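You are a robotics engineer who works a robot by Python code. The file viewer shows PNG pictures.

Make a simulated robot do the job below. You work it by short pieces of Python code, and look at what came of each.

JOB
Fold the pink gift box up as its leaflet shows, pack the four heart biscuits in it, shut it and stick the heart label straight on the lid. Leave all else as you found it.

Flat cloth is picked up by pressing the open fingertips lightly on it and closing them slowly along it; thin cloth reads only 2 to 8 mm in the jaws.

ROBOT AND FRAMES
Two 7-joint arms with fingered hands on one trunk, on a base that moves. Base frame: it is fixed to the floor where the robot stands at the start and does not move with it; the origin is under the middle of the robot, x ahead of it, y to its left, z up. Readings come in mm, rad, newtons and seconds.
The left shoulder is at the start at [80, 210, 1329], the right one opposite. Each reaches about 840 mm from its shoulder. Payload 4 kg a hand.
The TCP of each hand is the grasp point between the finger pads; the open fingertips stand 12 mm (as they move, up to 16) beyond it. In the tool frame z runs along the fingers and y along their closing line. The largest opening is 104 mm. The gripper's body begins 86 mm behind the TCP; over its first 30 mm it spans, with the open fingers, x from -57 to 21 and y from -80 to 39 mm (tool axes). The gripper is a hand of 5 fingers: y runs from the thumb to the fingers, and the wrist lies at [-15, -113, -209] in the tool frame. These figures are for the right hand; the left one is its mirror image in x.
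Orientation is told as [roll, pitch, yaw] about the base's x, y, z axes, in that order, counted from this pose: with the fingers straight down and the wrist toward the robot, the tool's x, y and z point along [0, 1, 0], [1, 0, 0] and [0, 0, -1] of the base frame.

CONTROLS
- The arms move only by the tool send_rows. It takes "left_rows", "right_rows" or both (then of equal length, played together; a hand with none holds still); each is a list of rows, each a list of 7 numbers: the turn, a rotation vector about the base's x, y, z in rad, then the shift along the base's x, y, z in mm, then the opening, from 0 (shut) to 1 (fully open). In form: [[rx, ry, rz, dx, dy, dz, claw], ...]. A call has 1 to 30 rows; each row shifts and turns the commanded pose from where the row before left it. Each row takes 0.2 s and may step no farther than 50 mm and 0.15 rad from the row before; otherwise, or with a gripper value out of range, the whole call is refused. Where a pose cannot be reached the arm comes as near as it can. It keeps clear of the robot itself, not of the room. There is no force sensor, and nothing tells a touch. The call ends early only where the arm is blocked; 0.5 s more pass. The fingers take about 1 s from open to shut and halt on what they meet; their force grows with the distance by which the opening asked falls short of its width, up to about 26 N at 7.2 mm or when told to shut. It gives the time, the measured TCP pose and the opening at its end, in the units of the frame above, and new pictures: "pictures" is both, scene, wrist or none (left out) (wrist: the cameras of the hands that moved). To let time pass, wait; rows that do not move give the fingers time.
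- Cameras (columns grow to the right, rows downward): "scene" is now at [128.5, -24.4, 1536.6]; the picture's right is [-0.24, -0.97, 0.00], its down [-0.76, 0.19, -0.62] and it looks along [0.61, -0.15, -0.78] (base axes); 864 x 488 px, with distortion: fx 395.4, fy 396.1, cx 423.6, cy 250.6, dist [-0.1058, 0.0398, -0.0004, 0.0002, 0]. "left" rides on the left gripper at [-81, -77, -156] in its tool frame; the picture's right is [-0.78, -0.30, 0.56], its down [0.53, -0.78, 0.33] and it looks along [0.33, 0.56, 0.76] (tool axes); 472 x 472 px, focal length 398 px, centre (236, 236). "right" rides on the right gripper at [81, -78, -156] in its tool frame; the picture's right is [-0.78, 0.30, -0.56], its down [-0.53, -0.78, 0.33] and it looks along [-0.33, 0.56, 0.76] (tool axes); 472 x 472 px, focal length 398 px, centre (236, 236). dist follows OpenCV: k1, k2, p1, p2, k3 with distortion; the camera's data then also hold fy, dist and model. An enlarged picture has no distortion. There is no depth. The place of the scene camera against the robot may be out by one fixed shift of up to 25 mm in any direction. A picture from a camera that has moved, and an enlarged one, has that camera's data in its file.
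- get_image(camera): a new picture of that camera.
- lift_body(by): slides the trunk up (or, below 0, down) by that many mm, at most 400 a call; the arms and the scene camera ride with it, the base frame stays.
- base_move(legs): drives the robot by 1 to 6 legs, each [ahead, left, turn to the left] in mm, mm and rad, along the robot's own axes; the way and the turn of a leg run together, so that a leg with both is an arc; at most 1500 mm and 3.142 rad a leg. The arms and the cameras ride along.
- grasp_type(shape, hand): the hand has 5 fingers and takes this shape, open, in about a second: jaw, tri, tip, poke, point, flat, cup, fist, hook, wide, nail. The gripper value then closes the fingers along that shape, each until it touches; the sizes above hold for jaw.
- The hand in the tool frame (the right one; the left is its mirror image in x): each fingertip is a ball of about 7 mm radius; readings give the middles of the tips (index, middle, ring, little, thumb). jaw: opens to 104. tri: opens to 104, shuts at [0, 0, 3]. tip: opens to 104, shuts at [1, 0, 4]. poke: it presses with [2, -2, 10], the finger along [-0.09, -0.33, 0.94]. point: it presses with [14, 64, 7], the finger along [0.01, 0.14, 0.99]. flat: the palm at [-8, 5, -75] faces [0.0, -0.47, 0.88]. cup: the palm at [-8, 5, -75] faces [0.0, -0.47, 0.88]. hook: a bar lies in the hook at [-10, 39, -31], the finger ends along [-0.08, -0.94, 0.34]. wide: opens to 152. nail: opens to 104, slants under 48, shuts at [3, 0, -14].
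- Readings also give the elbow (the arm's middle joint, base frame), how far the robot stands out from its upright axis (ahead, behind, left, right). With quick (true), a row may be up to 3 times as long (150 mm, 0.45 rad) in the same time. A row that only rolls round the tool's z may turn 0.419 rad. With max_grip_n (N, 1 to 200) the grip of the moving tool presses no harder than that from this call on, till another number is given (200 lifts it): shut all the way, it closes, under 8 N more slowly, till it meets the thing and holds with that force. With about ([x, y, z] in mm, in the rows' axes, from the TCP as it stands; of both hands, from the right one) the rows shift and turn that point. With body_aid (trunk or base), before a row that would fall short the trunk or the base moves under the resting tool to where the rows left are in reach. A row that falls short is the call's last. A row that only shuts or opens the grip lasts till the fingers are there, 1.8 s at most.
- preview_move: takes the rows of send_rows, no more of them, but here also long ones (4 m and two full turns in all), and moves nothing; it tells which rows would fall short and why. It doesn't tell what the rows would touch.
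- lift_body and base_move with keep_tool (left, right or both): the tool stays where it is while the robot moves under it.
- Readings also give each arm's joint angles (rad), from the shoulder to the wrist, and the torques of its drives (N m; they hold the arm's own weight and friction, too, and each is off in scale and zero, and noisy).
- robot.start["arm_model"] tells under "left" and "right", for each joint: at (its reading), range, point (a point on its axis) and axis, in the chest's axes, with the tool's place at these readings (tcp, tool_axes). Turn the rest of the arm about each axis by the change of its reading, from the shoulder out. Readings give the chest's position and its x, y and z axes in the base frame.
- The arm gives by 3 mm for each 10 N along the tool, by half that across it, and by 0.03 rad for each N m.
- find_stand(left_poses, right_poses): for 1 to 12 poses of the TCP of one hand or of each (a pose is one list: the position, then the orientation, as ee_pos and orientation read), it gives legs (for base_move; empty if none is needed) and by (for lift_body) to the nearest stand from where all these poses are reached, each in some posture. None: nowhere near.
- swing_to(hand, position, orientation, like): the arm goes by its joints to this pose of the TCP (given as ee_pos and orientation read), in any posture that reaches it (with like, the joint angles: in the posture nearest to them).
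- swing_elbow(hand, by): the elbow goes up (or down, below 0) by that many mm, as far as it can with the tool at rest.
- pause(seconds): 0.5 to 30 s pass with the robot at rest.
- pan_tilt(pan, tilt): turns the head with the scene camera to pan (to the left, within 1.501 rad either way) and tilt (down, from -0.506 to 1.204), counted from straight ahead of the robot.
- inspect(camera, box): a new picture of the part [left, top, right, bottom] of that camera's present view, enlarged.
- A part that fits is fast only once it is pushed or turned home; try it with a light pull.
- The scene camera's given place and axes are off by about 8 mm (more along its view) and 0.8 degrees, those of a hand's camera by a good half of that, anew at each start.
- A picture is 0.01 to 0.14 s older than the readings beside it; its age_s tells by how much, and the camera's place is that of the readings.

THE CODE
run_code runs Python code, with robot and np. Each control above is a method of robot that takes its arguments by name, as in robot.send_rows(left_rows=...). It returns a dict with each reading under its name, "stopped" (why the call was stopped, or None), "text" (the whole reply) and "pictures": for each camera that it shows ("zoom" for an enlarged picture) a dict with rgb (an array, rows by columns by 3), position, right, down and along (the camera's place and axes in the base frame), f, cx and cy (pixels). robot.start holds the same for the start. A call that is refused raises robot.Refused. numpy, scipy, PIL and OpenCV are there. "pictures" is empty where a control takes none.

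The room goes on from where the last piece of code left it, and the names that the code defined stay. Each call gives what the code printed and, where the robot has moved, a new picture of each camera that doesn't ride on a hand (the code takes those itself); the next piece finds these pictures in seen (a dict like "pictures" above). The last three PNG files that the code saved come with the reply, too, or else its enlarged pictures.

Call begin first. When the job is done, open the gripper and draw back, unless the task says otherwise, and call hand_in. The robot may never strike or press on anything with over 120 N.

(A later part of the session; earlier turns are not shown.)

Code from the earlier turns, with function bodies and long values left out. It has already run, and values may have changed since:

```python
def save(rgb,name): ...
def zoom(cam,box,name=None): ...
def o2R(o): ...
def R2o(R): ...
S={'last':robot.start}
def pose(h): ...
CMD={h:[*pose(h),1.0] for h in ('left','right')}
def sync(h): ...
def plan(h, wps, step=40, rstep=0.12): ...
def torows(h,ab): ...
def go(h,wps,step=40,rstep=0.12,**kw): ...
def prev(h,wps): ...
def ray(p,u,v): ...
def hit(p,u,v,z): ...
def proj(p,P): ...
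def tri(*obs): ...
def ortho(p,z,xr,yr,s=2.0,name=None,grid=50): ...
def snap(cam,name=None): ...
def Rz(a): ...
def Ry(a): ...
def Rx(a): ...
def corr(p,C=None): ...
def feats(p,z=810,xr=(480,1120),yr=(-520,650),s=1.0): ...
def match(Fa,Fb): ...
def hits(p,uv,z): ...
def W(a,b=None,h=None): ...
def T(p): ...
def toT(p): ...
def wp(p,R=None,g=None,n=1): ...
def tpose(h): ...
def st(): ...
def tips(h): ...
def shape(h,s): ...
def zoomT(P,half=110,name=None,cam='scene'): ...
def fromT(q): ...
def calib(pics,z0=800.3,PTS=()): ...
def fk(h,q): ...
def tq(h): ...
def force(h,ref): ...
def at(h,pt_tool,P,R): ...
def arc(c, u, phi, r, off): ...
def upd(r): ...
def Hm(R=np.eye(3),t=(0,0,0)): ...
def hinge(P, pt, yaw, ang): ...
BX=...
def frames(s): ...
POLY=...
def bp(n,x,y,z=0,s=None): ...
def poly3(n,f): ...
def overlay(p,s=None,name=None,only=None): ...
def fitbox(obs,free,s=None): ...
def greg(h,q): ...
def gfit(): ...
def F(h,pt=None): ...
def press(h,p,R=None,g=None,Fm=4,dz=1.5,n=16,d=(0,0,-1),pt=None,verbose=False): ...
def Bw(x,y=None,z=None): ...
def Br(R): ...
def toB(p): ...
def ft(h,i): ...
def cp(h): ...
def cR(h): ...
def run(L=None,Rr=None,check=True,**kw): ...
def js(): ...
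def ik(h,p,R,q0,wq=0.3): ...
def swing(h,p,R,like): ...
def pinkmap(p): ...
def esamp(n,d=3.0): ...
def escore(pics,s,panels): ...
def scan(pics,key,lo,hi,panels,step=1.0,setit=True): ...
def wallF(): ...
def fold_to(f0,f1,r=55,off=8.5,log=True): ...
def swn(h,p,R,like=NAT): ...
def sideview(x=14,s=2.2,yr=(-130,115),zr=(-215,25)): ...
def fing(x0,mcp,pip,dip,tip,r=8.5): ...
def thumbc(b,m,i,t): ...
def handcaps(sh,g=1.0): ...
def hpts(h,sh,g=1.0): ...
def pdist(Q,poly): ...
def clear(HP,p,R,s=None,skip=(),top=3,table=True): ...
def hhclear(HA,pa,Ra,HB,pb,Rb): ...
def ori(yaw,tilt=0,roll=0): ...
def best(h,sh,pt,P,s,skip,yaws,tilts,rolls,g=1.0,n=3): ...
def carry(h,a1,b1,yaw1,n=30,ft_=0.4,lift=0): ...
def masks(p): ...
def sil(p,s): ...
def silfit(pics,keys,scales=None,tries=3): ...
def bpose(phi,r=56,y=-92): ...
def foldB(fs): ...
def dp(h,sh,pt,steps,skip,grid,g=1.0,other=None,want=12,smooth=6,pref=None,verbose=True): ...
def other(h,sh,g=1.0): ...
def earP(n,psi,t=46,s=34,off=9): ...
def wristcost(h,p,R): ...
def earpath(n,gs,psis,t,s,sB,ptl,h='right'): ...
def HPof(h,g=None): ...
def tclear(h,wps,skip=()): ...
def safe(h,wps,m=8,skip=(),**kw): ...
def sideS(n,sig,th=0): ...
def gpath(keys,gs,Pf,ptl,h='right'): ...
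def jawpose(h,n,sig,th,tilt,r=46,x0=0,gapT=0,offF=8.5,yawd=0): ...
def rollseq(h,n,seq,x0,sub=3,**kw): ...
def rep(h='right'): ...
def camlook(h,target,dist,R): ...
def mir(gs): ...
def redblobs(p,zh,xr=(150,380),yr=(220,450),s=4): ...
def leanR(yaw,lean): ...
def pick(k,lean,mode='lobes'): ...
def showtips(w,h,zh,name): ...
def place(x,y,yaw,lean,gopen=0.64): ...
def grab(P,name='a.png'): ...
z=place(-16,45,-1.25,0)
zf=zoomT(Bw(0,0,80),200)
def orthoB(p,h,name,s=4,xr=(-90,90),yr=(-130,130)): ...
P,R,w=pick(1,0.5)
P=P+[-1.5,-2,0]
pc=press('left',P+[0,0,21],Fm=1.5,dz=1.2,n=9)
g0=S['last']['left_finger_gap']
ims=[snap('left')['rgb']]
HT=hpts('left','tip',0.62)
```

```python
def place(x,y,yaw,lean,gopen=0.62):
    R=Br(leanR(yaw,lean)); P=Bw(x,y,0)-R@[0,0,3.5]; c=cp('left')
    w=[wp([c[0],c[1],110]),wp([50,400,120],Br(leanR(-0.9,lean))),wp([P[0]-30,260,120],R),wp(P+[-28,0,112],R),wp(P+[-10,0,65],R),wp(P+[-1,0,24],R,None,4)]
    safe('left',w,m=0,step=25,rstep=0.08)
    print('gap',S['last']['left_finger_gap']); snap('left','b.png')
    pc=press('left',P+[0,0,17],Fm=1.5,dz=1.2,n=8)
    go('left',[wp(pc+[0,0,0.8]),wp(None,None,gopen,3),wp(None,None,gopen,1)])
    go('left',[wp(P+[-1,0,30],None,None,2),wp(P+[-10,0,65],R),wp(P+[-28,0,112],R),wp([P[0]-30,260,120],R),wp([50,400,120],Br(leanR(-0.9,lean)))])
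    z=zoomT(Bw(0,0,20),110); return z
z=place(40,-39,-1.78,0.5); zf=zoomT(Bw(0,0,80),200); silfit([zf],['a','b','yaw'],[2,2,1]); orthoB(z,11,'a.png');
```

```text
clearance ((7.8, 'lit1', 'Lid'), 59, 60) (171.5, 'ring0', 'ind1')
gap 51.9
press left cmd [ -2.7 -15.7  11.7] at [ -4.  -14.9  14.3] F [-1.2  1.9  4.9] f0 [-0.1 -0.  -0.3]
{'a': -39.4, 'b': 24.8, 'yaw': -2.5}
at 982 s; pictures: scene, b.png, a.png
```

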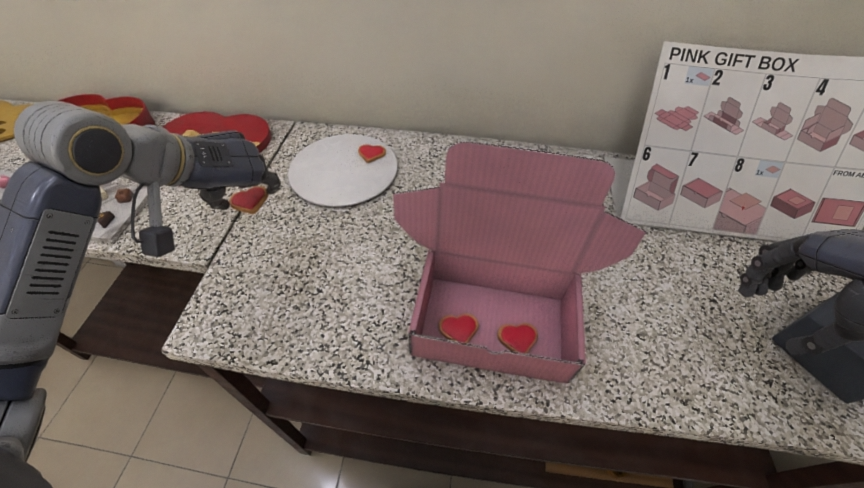

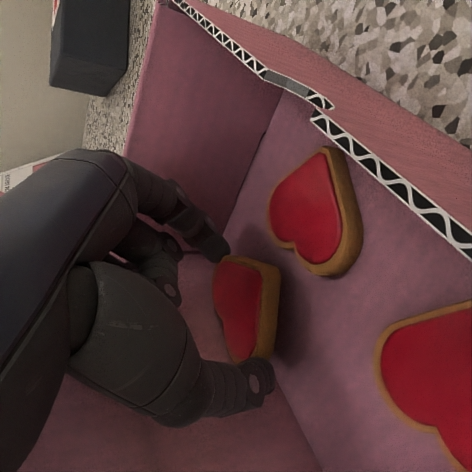

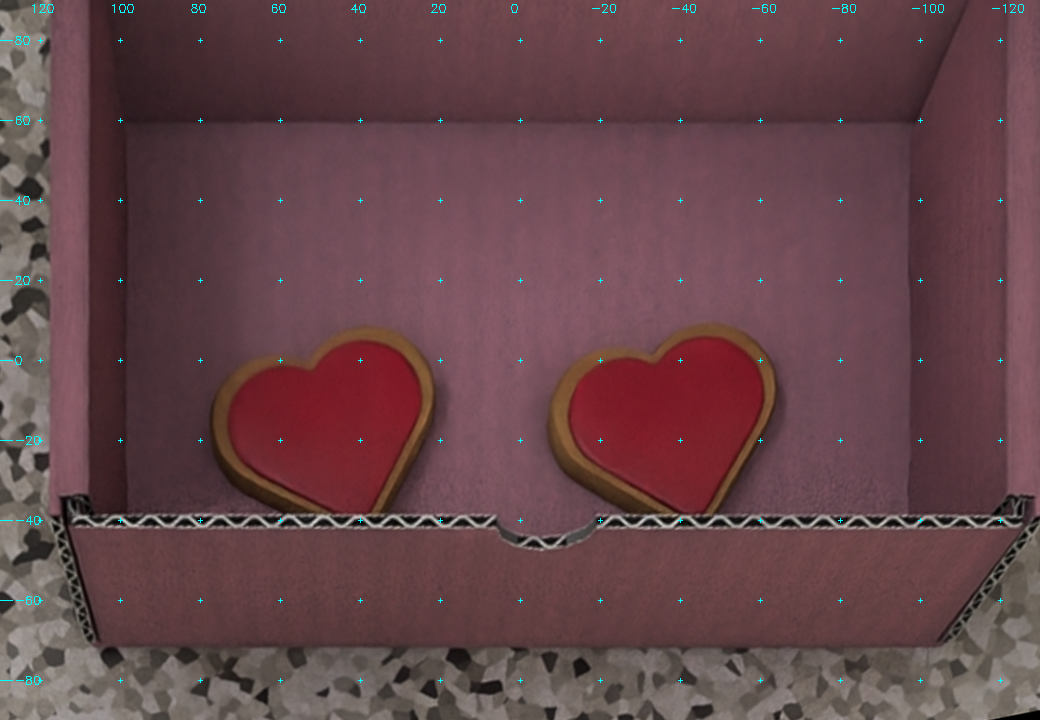

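```python
print(S['last']['left_finger_gap'],S['last']['left_fingertips'],CMD['left'][2])
a=snap('left')['rgb']
go('left',[wp(None,None,0.35,3)],max_grip_n=6); print(S['last']['left_finger_gap'],S['last']['left_fingertips'])
save(np.hstack([a,snap('left')['rgb']]),'a.png'); zoomT(tips('left')[[0,4]].mean(0),55,'b.png');
```

```text
56.6 [[-0.1, 34.9, 4.7], [8.8, -3.8, -48.2], [25.0, -7.8, -56.1], [37.4, -8.4, -62.3], [-0.7, -36.2, 3.0]] 0.62
52.0 [[0.9, 32.7, 3.8], [8.7, -4.4, -56.2], [25.3, -6.4, -62.7], [36.7, -6.9, -68.5], [-0.1, -33.8, 3.0]]
at 983 s; pictures: scene, a.png, b.png
```

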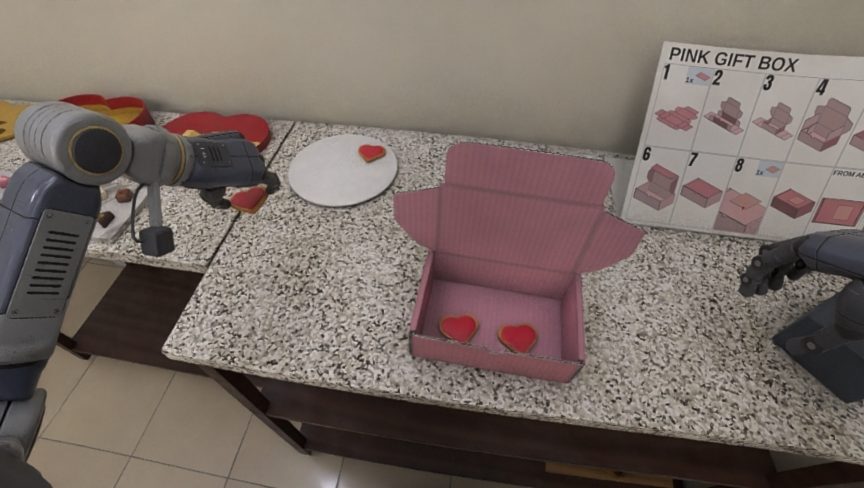

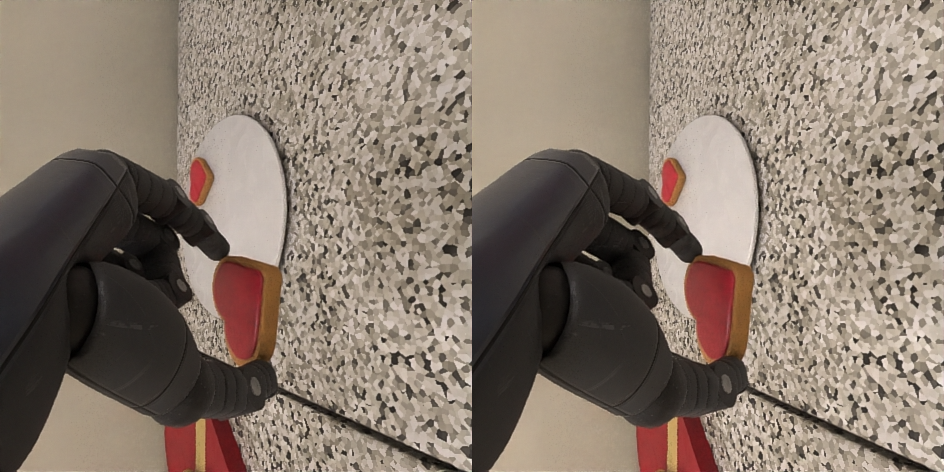

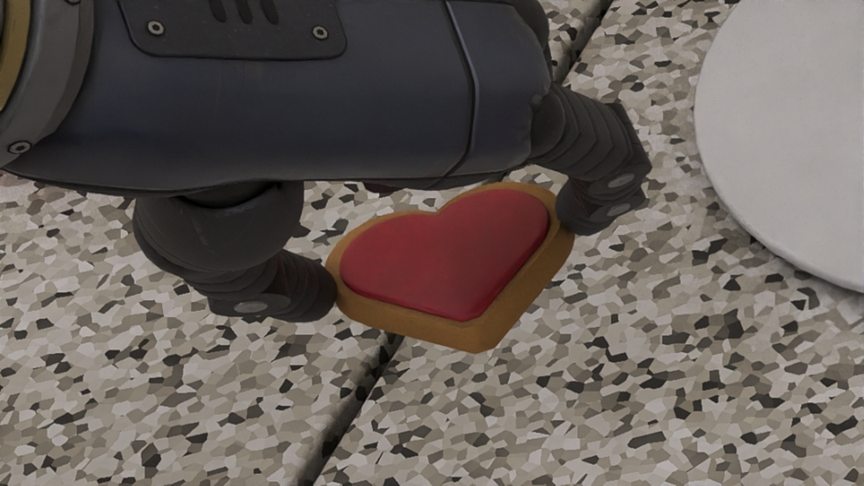

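```python
def place(x,y,yaw,lean,gopen=0.68,need=61):
    R=Br(leanR(yaw,lean)); P=Bw(x,y,0)-R@[0,0,3.5]; c=cp('left')
    w=[wp([c[0],c[1],115]),wp([50,400,120],Br(leanR(-0.9,lean))),wp([P[0]-30,260,120],R),wp(P+[-28,0,112],R),wp(P+[-10,0,65],R),wp(P+[-1,0,24],R,None,4)]
    safe('left',w,m=0,step=25,rstep=0.08)
    print('gap',S['last']['left_finger_gap'])
    pc=press('left',P+[0,0,17],Fm=1.5,dz=1.2,n=8)
    go('left',[wp(pc+[0,0,1.5]),wp(None,None,gopen,3),wp(None,None,gopen,2)],max_grip_n=15); print('open',S['last']['left_finger_gap'])
    go('left',[wp(P+[-1,0,30],None,None,3)]); snap('left','b.png'); print('open',S['last']['left_finger_gap']); assert S['last']['left_finger_gap']>need
    go('left',[wp(P+[-10,0,65],R),wp(P+[-28,0,112],R),wp([P[0]-30,260,120],R),wp([50,400,120],Br(leanR(-0.9,lean)))])
    z=zoomT(Bw(0,0,20),110); return z
z=place(40,-39,-1.78,0.5); zf=zoomT(Bw(0,0,80),200); silfit([zf],['a','b','yaw'],[2,2,1]); orthoB(z,11,'a.png');
```

```text
clearance ((7.8, 'lit1', 'Lid'), 39, 40) (171.7, 'ring0', 'ind1')
gap 52.0
press left cmd [ -2.8 -15.5  11.7] at [ -4.2 -15.2  14.2] F [-0.3  0.6  3.5] f0 [-0.4  0.5  0.4]
open 73.2
open 73.2
{'a': -39.1, 'b': 25.1, 'yaw': -2.6}
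at 1003 s; pictures: scene, b.png, a.png
```

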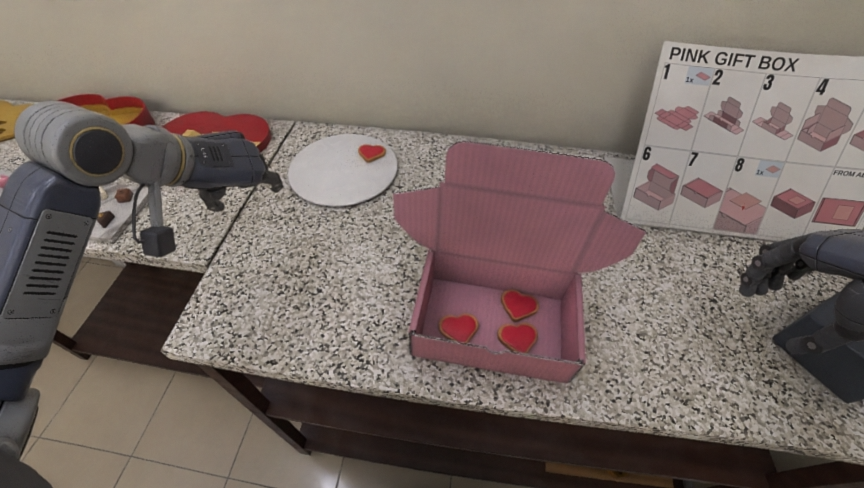

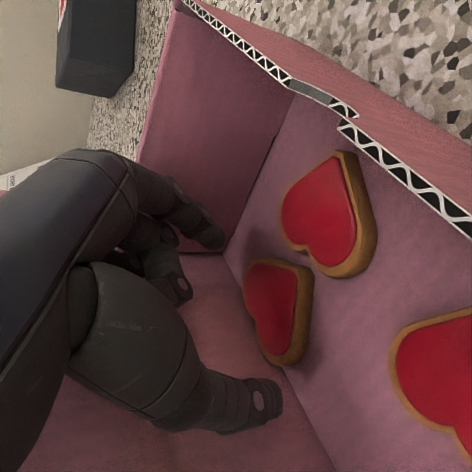

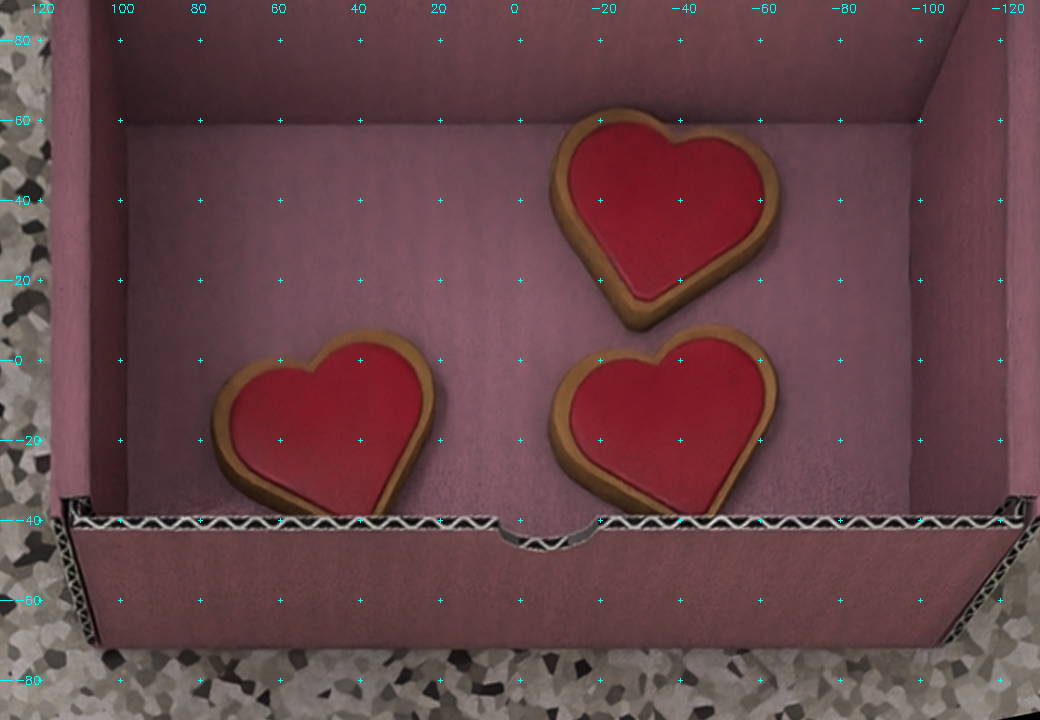

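```python
go('left',[wp([200,340,120],leanR(-0.78,0.5),0.68)],max_grip_n=15)
P,R,w=pick(2,0.5,'flat'); showtips(w,'left',14,'b.png')
P=P+[0.5,-0.5,0]
pc=press('left',P+[0,0,21],Fm=1.5,dz=1.2,n=9)
go('left',[wp(pc+[0,0,1.2])]); go('left',[wp(None,None,0.55,2),wp(None,None,0.3,3),wp(None,None,0.3,2)],max_grip_n=6); g0=S['last']['left_finger_gap']
ims=[snap('left')['rgb']]
go('left',[wp(pc+[0,0,9],None,None,2),wp(pc+[0,0,35],None,None,3)]); print('gap',g0,S['last']['left_finger_gap'])
w=toT(snap('left')); ims.append(w['rgb']); save(np.hstack(ims),'a.png')
t=tips('left')[[0,4]]; print(t); ortho(w,t[:,2].mean()-1,(260,370),(230,340),5,'c.png',20);
```

```text
yaw -0.79 tips [338.4 248.9  38.2 275.6 312.7  38.9] mid [307.  280.8  38.5] want [306.9 280.1]
press left cmd [306.2 278.4  16.9] at [306.4 278.2  21.3] F [-2.1  0.1  5.5] f0 [-2.4  0.1  3.1]
gap 45.7 45.8
[[327.  261.7  52.4]
 [283.5 303.9  52.2]]
at 1015 s; pictures: scene, b.png, a.png, c.png
```

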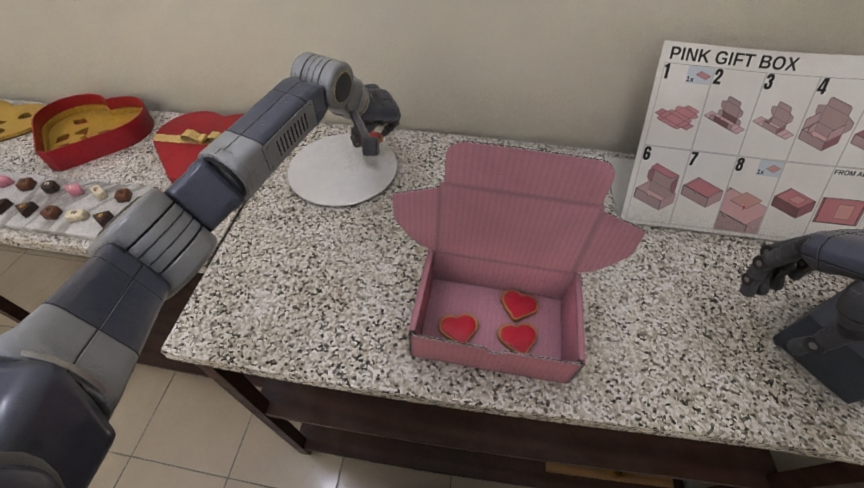

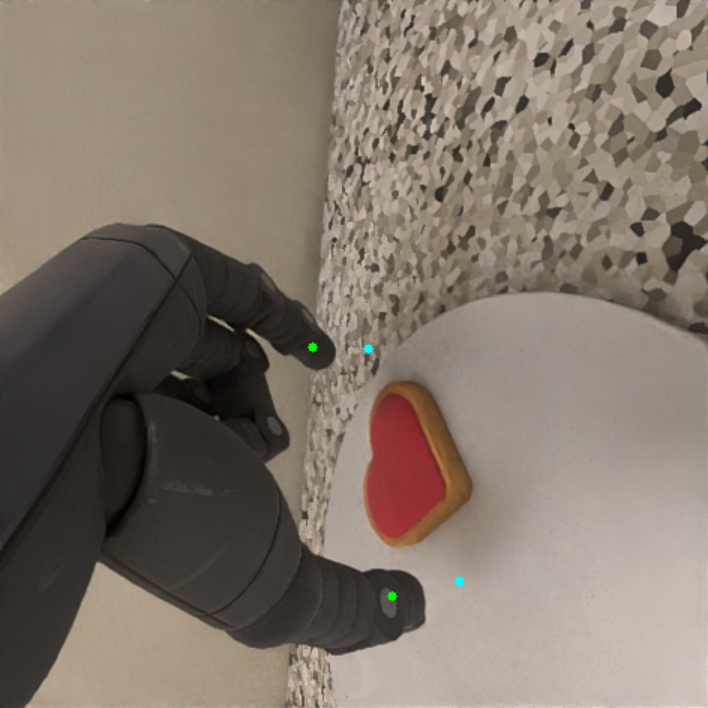

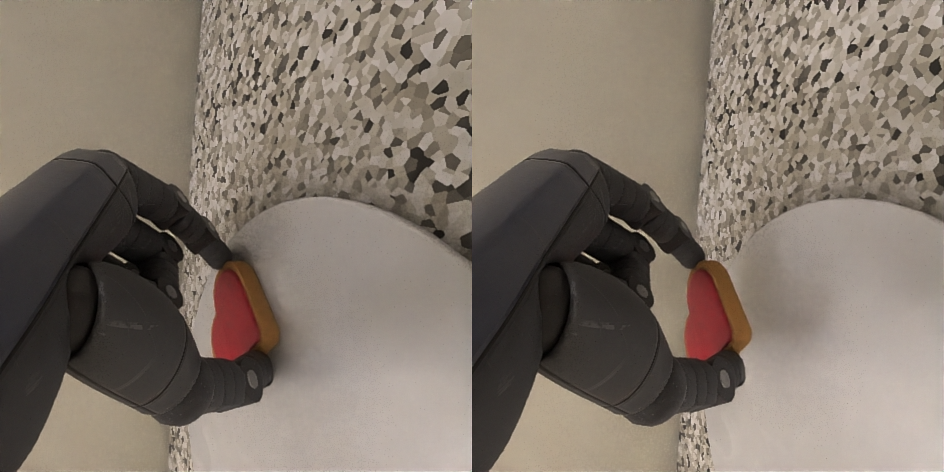

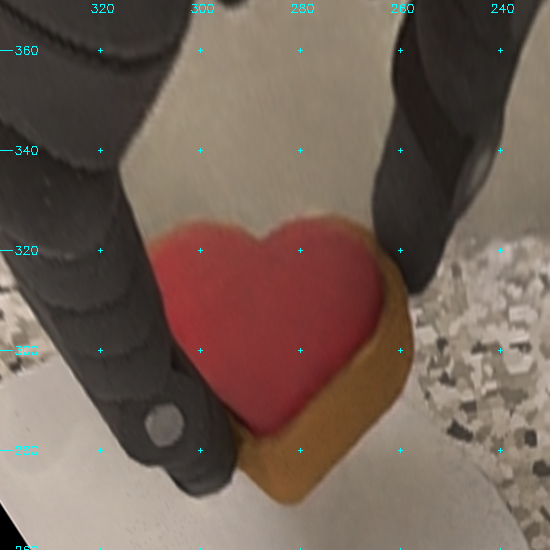

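```python
z=place(28.5,37,-1.57,0.5,gopen=0.62,need=56); zf=zoomT(Bw(0,0,80),200); silfit([zf],['a','b','yaw'],[2,2,1]); orthoB(z,11,'a.png');
```

```text
clearance ((12.3, 'ind2', 'base'), 57, 58) (243.1, 'mid0', 'ind1')
gap 45.5
press left cmd [-10.6  60.8  12.9] at [-12.5  60.9  15.9] F [-1.8  1.6  5.3] f0 [-1.4  1.1  1.3]
open 66.1
open 66.1
{'a': -37.1, 'b': 25.1, 'yaw': -3.3}
at 1035 s; pictures: scene, b.png, a.png
```

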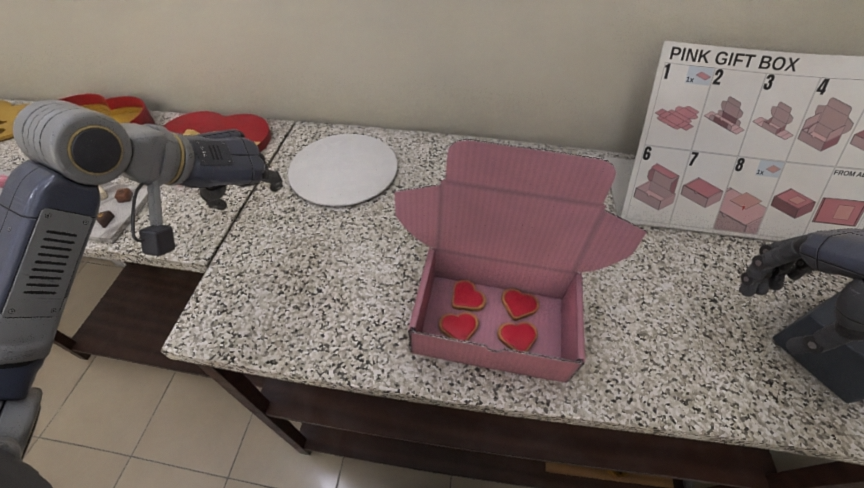

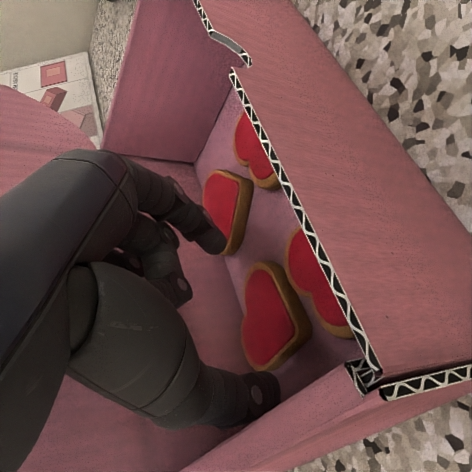

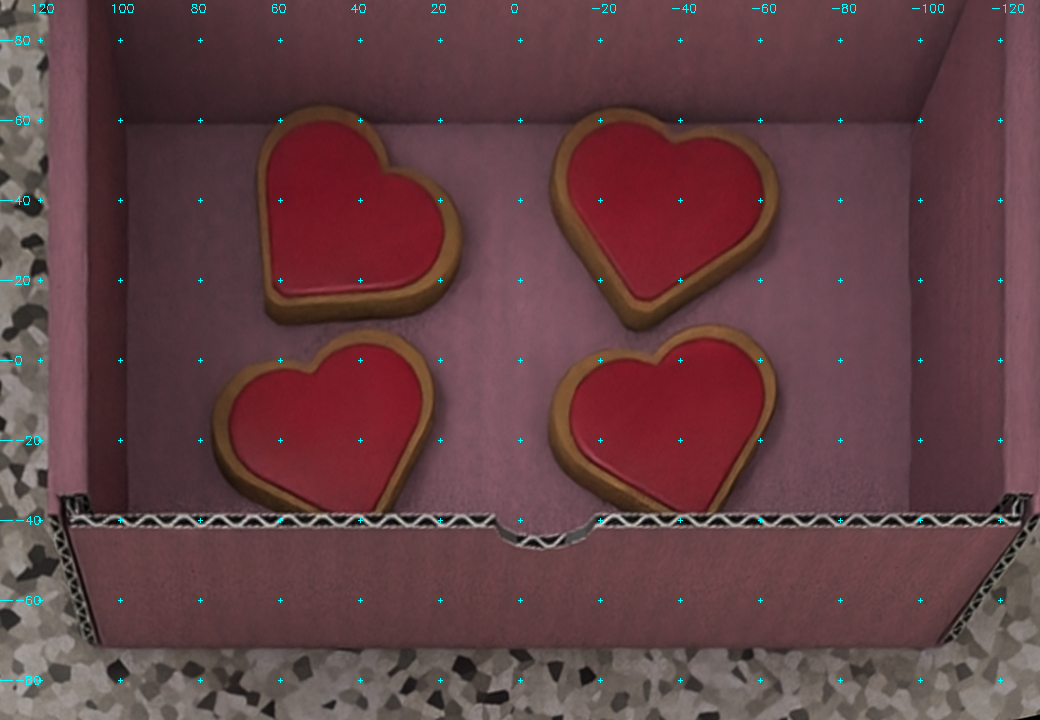

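```python
run(plan('left',[wp([-60,400,170],ori(-0.5),0.5)]),plan('right',[wp([-100,-220,200],ori(0.5))]))
upd(robot.base_move(legs=[[-100,-65,0]])); upd(robot.lift_body(by=110)); sync('left'); sync('right'); upd(robot.pan_tilt(pan=0,tilt=0.85)); js(); st()
zf=zoomT(Bw(0,0,110),190); silfit([zf],['a','b','yaw','B','Lid'],[2,2,1,2,2]); overlay(zf,name='a.png')
def lidpt(s,y,off=0,st_=None): return bp('Lid',s,y,off,st_)
for lean in (0.8,1.0,1.2):
    R=Br(leanR(0,-lean)); HP=hpts('left','jaw',0.03); p=lidpt(104,76)-R@[0,0,3]
    sk=[(a,b) for a in ('ind2','mid2','ring2','th2','lit2') for b in ('Lid','LL')]
    print(lean,[clear(HP,p,R,dict(BX,Tk=t),sk,3) for t in (0,90)],p+R@[15,-113,-209])
```

```text
left [1.318, 1.042, -0.84, 1.991, 1.344, -1.752, -0.124] elbow [-434.5  480.2  266.4]
right [1.471, 1.159, -0.827, 2.08, 1.55, -1.754, -0.056] elbow [-467.9 -454.   296.3]
chest [-560.2   24.4  428.2] out [458.0, 270.0, 528.0, 548.0]
left T [-156.6  335.5  279.6] ori [0.001, 0.003, -0.498] gap 51.5 tip | err [-0.2  0.   0.4] rot err 0.000
right T [-197.2 -288.8  307.9] ori [-0.001, 0.001, 0.5] gap 48.9 jaw | err [-0.2  0.   0.3] rot err 0.002
t 1041.1 stopped None
{'a': -38.4, 'b': 23.2, 'yaw': -3.1, 'B': 90.2, 'Lid': -1.5}
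0.8 [[(6.0, 'lit1', 'LL'), (7.5, 'ind1', 'Lid'), (10.0, 'ind1', 'Tk')], [(-3.0, 'th1', 'Tk'), (6.0, 'lit1', 'LL'), (7.5, 'ind1', 'Lid')]] [-69.3 263.8 310.3]
1.0 [[(6.2, 'lit1', 'LL'), (7.5, 'ind1', 'Lid'), (10.9, 'ind1', 'Tk')], [(2.4, 'th1', 'Tk'), (6.2, 'lit1', 'LL'), (7.5, 'ind1', 'Lid')]] [-68.  287.7 275.3]
1.2 [[(6.5, 'lit1', 'LL'), (7.5, 'ind1', 'Lid'), (12.1, 'ind1', 'Tk')], [(6.5, 'lit1', 'LL'), (7.5, 'ind1', 'Lid'), (7.6, 'th1', 'Tk')]] [-67.1 304.2 236.2]
at 1041 s; pictures: scene, a.png
```

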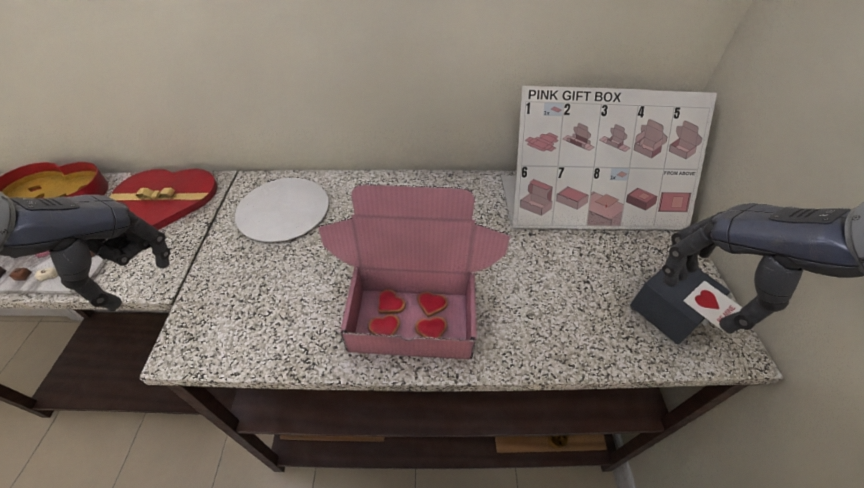

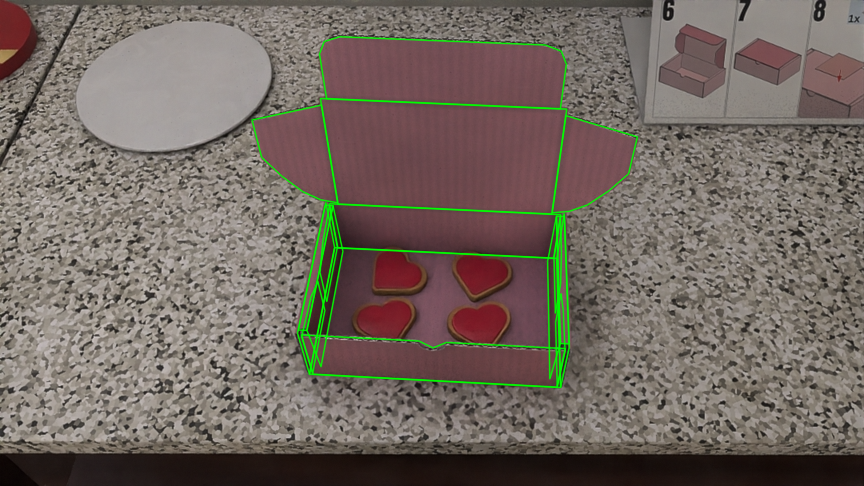

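```python
import inspect as _i
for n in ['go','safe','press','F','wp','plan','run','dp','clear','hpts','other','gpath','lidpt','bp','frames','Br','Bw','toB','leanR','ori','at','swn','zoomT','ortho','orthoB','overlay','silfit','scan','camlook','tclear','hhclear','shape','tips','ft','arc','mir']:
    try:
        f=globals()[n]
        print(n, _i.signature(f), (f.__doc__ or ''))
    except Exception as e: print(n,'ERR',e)
print(BX)
p=snap('scene','s.png')
st()
```

```text
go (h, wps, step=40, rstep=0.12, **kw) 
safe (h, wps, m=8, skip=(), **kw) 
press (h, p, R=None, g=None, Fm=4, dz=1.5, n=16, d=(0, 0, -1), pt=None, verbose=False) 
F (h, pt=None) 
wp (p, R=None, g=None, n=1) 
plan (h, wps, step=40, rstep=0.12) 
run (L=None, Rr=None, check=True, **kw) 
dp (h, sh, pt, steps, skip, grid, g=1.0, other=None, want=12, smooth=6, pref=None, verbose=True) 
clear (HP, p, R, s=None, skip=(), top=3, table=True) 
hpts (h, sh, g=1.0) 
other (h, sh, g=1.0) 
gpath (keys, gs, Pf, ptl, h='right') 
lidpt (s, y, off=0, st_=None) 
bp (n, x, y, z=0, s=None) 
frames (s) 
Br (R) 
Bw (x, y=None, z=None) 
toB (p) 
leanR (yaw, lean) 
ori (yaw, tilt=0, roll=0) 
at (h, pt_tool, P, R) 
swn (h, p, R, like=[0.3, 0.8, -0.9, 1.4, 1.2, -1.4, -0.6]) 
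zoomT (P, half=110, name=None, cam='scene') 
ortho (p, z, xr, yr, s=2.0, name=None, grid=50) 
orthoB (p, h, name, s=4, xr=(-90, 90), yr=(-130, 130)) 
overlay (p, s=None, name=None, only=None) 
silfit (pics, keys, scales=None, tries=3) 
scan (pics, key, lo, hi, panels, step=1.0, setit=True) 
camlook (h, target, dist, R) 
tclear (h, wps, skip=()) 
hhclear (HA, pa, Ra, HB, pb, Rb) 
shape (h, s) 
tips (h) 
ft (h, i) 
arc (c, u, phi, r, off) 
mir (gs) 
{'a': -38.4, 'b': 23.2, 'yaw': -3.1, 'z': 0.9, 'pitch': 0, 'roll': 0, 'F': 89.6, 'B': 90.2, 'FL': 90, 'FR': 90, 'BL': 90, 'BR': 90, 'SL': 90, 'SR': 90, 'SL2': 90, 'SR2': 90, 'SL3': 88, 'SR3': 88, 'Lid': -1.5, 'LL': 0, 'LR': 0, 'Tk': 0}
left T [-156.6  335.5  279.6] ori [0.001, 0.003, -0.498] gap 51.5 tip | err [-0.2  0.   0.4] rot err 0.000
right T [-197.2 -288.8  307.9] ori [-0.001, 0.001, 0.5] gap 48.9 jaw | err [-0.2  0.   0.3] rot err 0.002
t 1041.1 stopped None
at 1041 s; pictures: s.png
```

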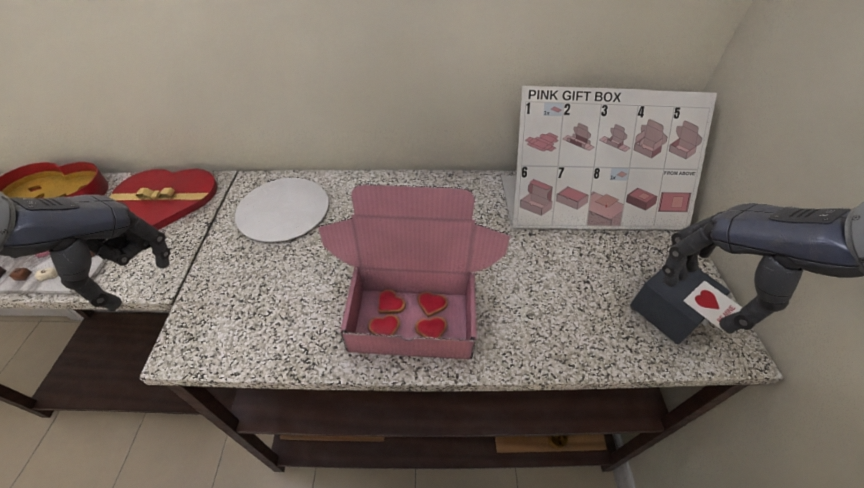

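```python
z=zoom('scene',[510,160,700,235],'z.png')
```

```text
at 1041 s; pictures: z.png
```

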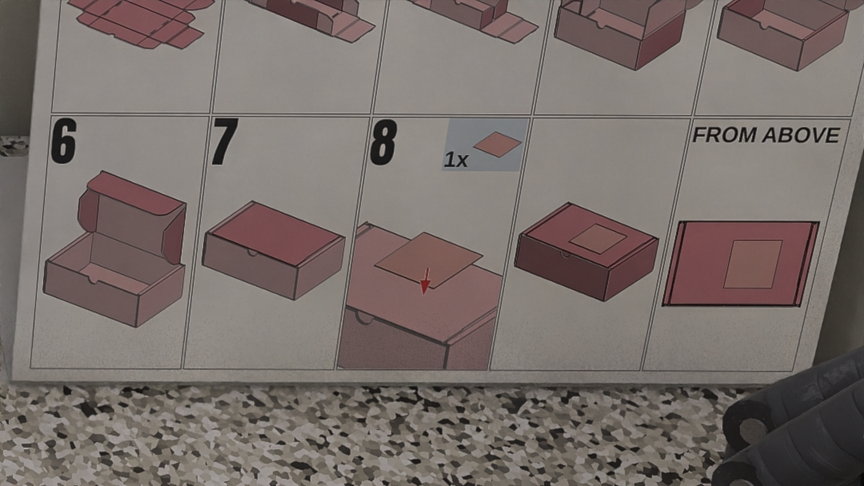

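```python
print({k:np.array(POLY[k]).round().tolist() for k in ['Lid','LL','LR','Tk','F']})
z=zoomT(Bw(30,0,110),230); overlay(z,None,'o.png')
```

```text
{'Lid': [[0, -97], [129, -97], [129, 97], [0, 97]], 'LL': [[0.0, -2.0], [15.0, -5.0], [30.0, -15.0], [46.0, -35.0], [60.0, -58.0], [60.0, -102.0], [0.0, -122.0]], 'LR': [[0.0, 2.0], [15.0, 5.0], [30.0, 15.0], [46.0, 35.0], [60.0, 58.0], [60.0, 102.0], [0.0, 122.0]], 'Tk': [[0, -92], [45, -92], [57, -87], [62, -75], [62, 75], [57, 87], [45, 92], [0, 92]], 'F': [[0, -105], [68, -105], [68, -11], [58, 0], [68, 11], [68, 105], [0, 105]]}
at 1041 s; pictures: o.png
```

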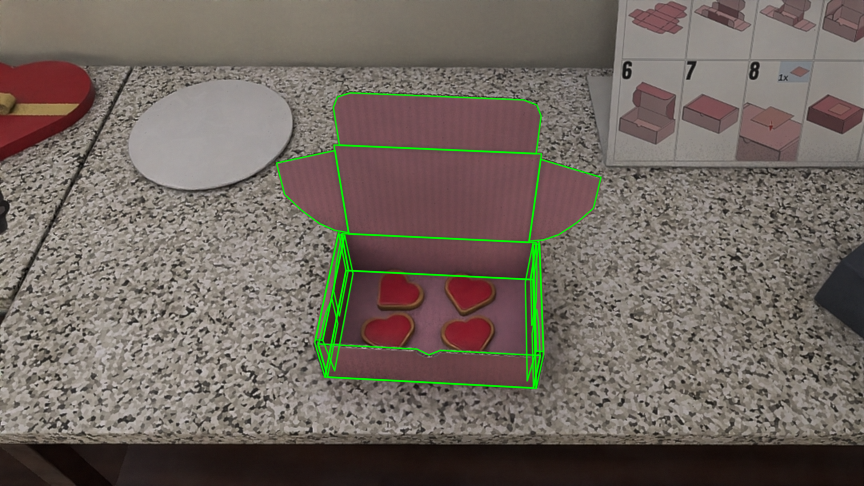

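```python
shape('left','jaw')
RL=Br(leanR(0,-1.2)); PL=lidpt(104,76)-RL@[0,0,3]
print(PL, [clear(hpts('left','jaw',g),PL,RL,None,()) for g in (0.55,0.3)])
pre=PL-RL@[0,0,110]
print(pre)
safe('left',[wp(pre+[0,20,30],RL,0.55),wp(pre,RL,0.55)],max_grip_n=20)
rep('left'); js()
z=zoomT(Bw(50,60,150),200,'a.png'); snap('left','b.png');
```

```text
[ 34.9  98.1 174.5] [[(10.2, 'palm2', 'LL'), (26.2, 'th2', 'Lid'), (31.6, 'ind2', 'Tk')], [(10.2, 'palm2', 'LL'), (13.1, 'th2', 'Lid'), (20.9, 'ind2', 'Tk')]]
[ 40.4 200.5 214.3]
clearance ((44.4, 'ring2', 'LL'), 18, 19) (488.5, 'th2', 'ind1')
[105.4 173.8 221.4 103.5 180.  205.3  33.3 177.1 215. ] [-0.9  1.   0.2] 57.5
left [0.764, 0.75, -0.686, 1.176, 1.607, -1.171, 0.134] elbow [-352.6  377.9  199.5]
right [1.475, 1.152, -0.829, 2.084, 1.546, -1.752, -0.058] elbow [-469.5 -454.1  296.5]
chest [-558.8   24.2  430.2] out [673.0, 270.0, 438.0, 548.0]
at 1046 s; pictures: scene, a.png, b.png
```

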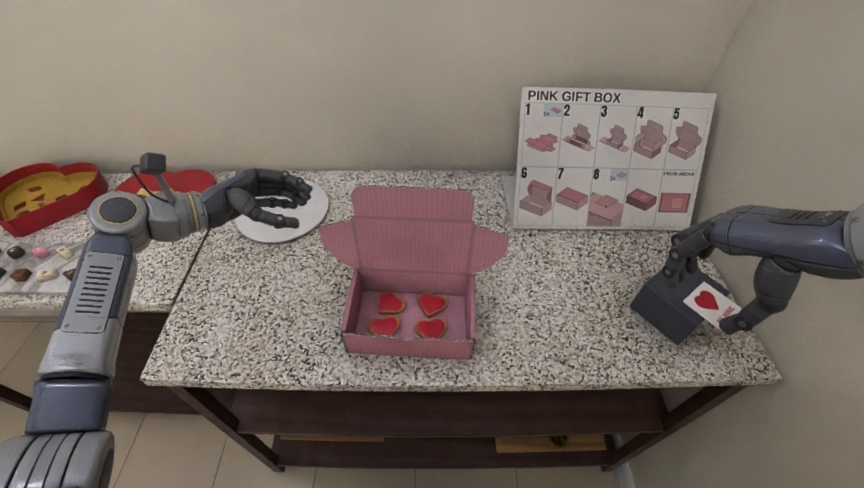

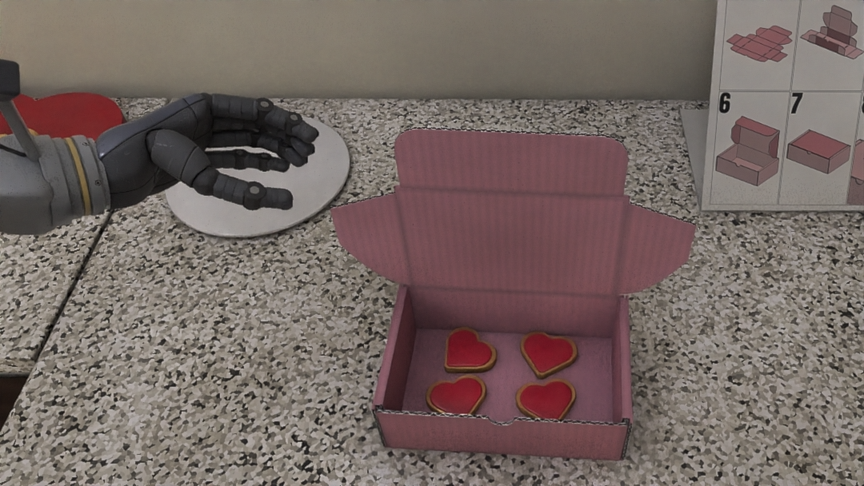

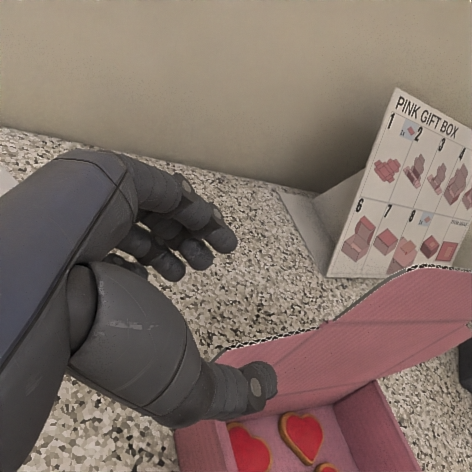

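```python
pl=toT(snap('left')); overlay(pl,None,'b.png',['Lid','Tk','LL','LR','B'])
PLc=PL+[-1.5,-1,0]
safe('left',[wp(PLc,RL,0.55)],m=5,step=20)
rep('left')
z=zoomT(Bw(50,60,150),160); overlay(z,None,'a.png',['Lid','Tk','LL','LR','B']); snap('left','c.png');
```

```text
clearance ((8.6, 'palm2', 'LL'), 7, 8) (405.4, 'th2', 'ind1')
[102.8  70.8 181.6 100.8  77.  165.5  30.6  74.1 175.2] [ 0.1 -0.1 -0.3] 57.5
at 1047 s; pictures: scene, b.png, a.png, c.png
```

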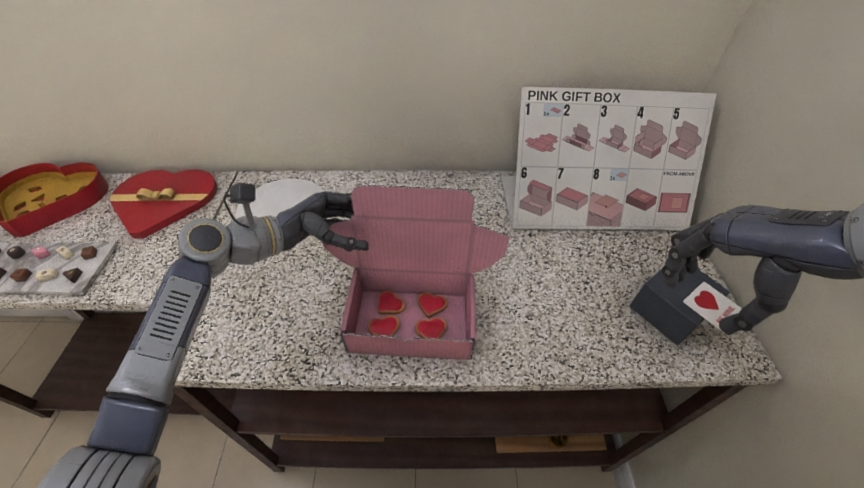

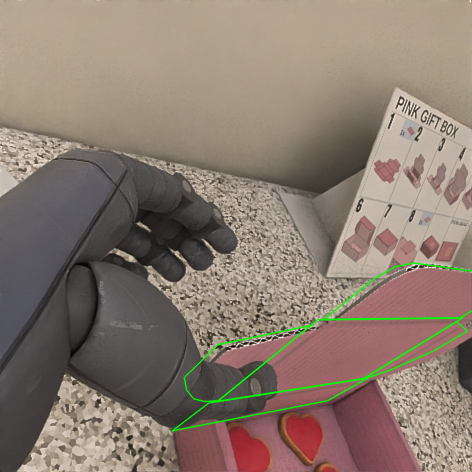

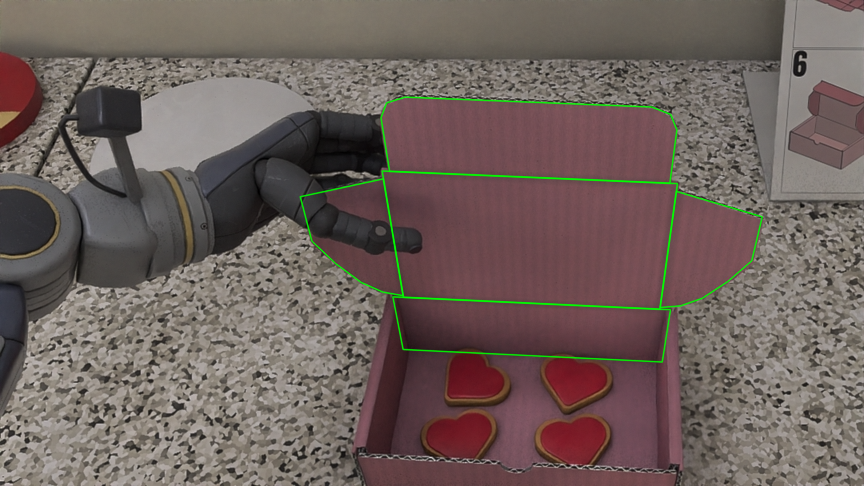

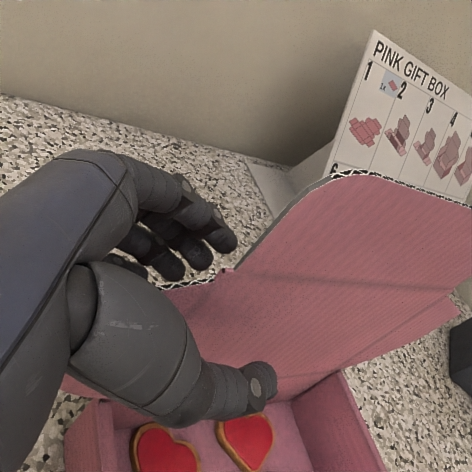

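```python
go('left',[wp(PL+[-1,-1,0],RL,0.15,3)],max_grip_n=24)
go('left',[wp(None,None,0.0,2)]); go('left',[wp(None,None,0.0,2)])
rep('left'); print(F('left'))
PLd=press('left',PL+[-1,-1,0],Fm=6,dz=0.8,n=5,verbose=True)
rep('left')
shape('right','poke')
z=zoomT(Bw(50,60,150),160); overlay(z,None,'a.png',['Lid','Tk','LL','LR','B','F']); snap('left','c.png');
```

```text
[ 76.1  71.4 179.1  76.9  78.4 162.5  64.5  76.1 176.5] [0.4 1.1 0.5] 4.6
[0.4 1.1 0.5]
  cmd [ 33.9  97.1 173.7] at [ 33.7  95.5 174.7] F [-0.5  2.   0.7]
  cmd [ 33.9  97.1 172.9] at [ 33.7  95.5 174.7] F [0.1 1.5 1.1]
  cmd [ 33.9  97.1 172.1] at [ 34.7  96.4 176.2] F [-0.4  2.   2.5]
  cmd [ 33.9  97.1 171.3] at [ 34.8  96.4 176. ] F [-0.2  1.8  3.8]
  cmd [ 33.9  97.1 170.5] at [ 35.   96.5 175.8] F [-0.5  2.3  5.5]
press left cmd [ 33.9  97.1 170.5] at [ 35.   96.5 175.8] F [-0.5  2.3  5.5] f0 [0.2 1.2 0.3]
[ 77.8  72.  180.4  77.3  78.7 165.3  64.5  75.9 175.9] [-0.5  2.3  5.5] 4.7
at 1056 s; pictures: scene, a.png, c.png
```

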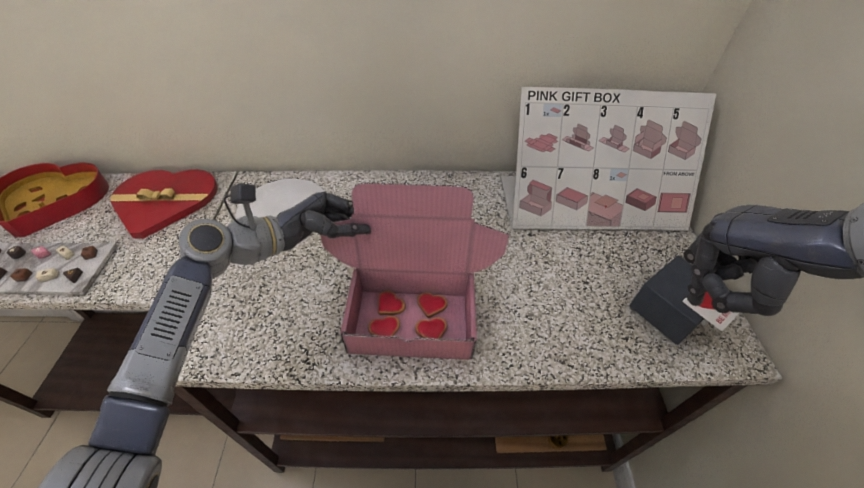

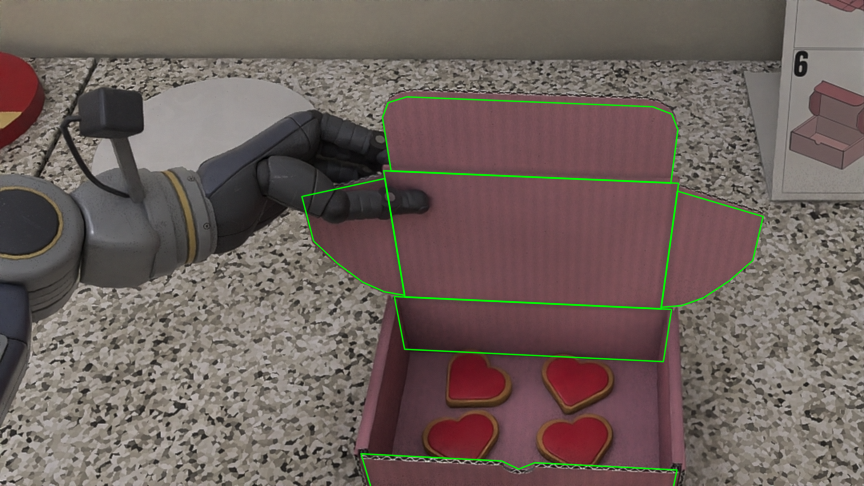

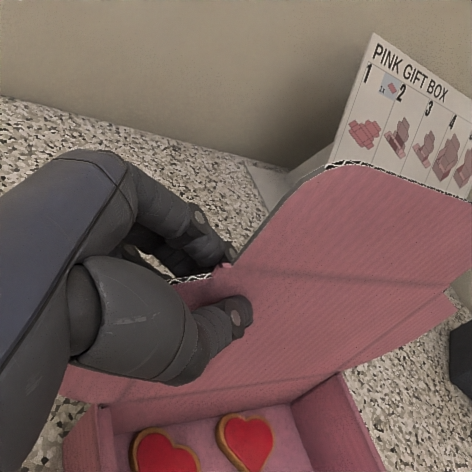

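```python
PLd=PLd+[-2,0,0]; go('left',[wp(PLd)])
BX['Lid']=-1.5
keysT=[0,20,40,60,80,95]
PTK=(2,2,4)
def PfT(k,r=47,y=25): return bp('Tk',r,y,-8.5,dict(BX,Tk=k))
steps=[(PfT(k),dict(BX,Tk=k)) for k in keysT]
gsT=dp('right','poke',PTK,steps,[('ind2','Tk')],[np.arange(-0.3,0.91,0.3),np.arange(-0.6,0.61,0.3),np.arange(-0.6,0.61,0.3)],other=other('left','jaw',0.0),pref=np.array([0.3,0,0]))
```

```text
0 [0.3, 0.3, 0.0] ([(10.3, 'ind1', 'Tk'), (39.4, 'ind2', 'Lid')], 65.2, 0)
1 [0.3, 0.3, 0.0] ([(14.8, 'ind1', 'Tk'), (39.4, 'ind2', 'Lid')], 66.3, 0)
2 [0.3, 0.3, 0.0] ([(17.4, 'ind1', 'Tk'), (39.4, 'ind2', 'Lid')], 66.0, 0)
3 [0.3, 0.3, 0.0] ([(17.8, 'ind1', 'Tk'), (39.4, 'ind2', 'Lid')], 62.6, 0)
4 [0.3, 0.3, 0.0] ([(15.9, 'ind1', 'Tk'), (32.8, 'mid0', 'Lid')], 56.8, 0)
5 [0.3, 0.3, 0.0] ([(13.2, 'ind1', 'Tk'), (21.1, 'mid0', 'Lid')], 49.6, 0)
at 1056 s; pictures: scene
```

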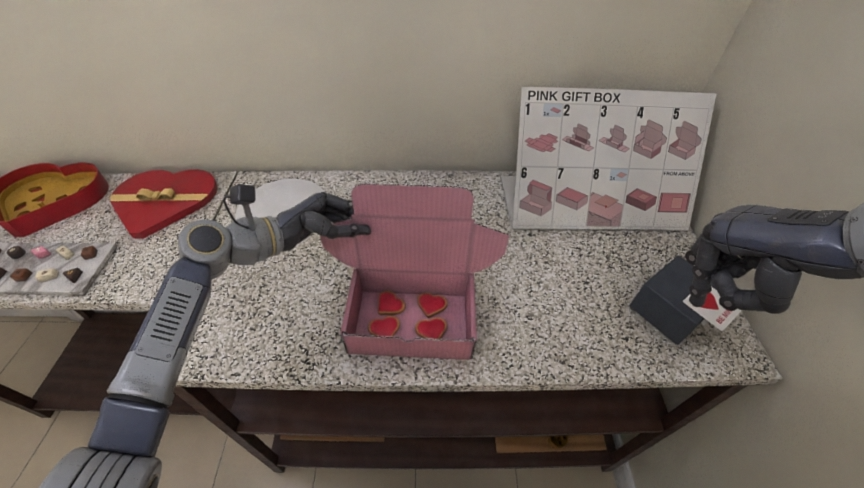

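```python
RT_=ori(0.3,0.25,0)
P0=PfT(-12,47,32)
p0=at('right',PTK,P0,RT_)
safe('right',[wp([-120,-150,335],ori(0.4,0.1,0),1.0),wp(p0+[0,0,55],RT_),wp(p0)],m=5)
rep('right'); js()
z=zoomT(Bw(50,30,190),160); overlay(z,None,'a.png',['Lid','Tk']); snap('left','c.png');
```

```text
clearance ((9.0, 'th1', 'Tk'), 32, 33) (60.0, 'ind2', 'ind2')
[ 87.1  34.4 246.1  98.3  27.1 295.3  92.5  41.  288.7] [ 0.6  0.3 -1.2] 0.2
left [0.644, 0.6, -0.78, 1.283, 1.499, -0.937, 0.19] elbow [-367.5  342.9  172.8]
right [0.03, 1.546, -1.295, 0.902, 1.166, -1.433, 0.548] elbow [-181.4 -214.5  419.4]
chest [-559.    24.7  428.7] out [679.0, 270.0, 379.0, 311.0]
at 1060 s; pictures: scene, a.png, c.png
```

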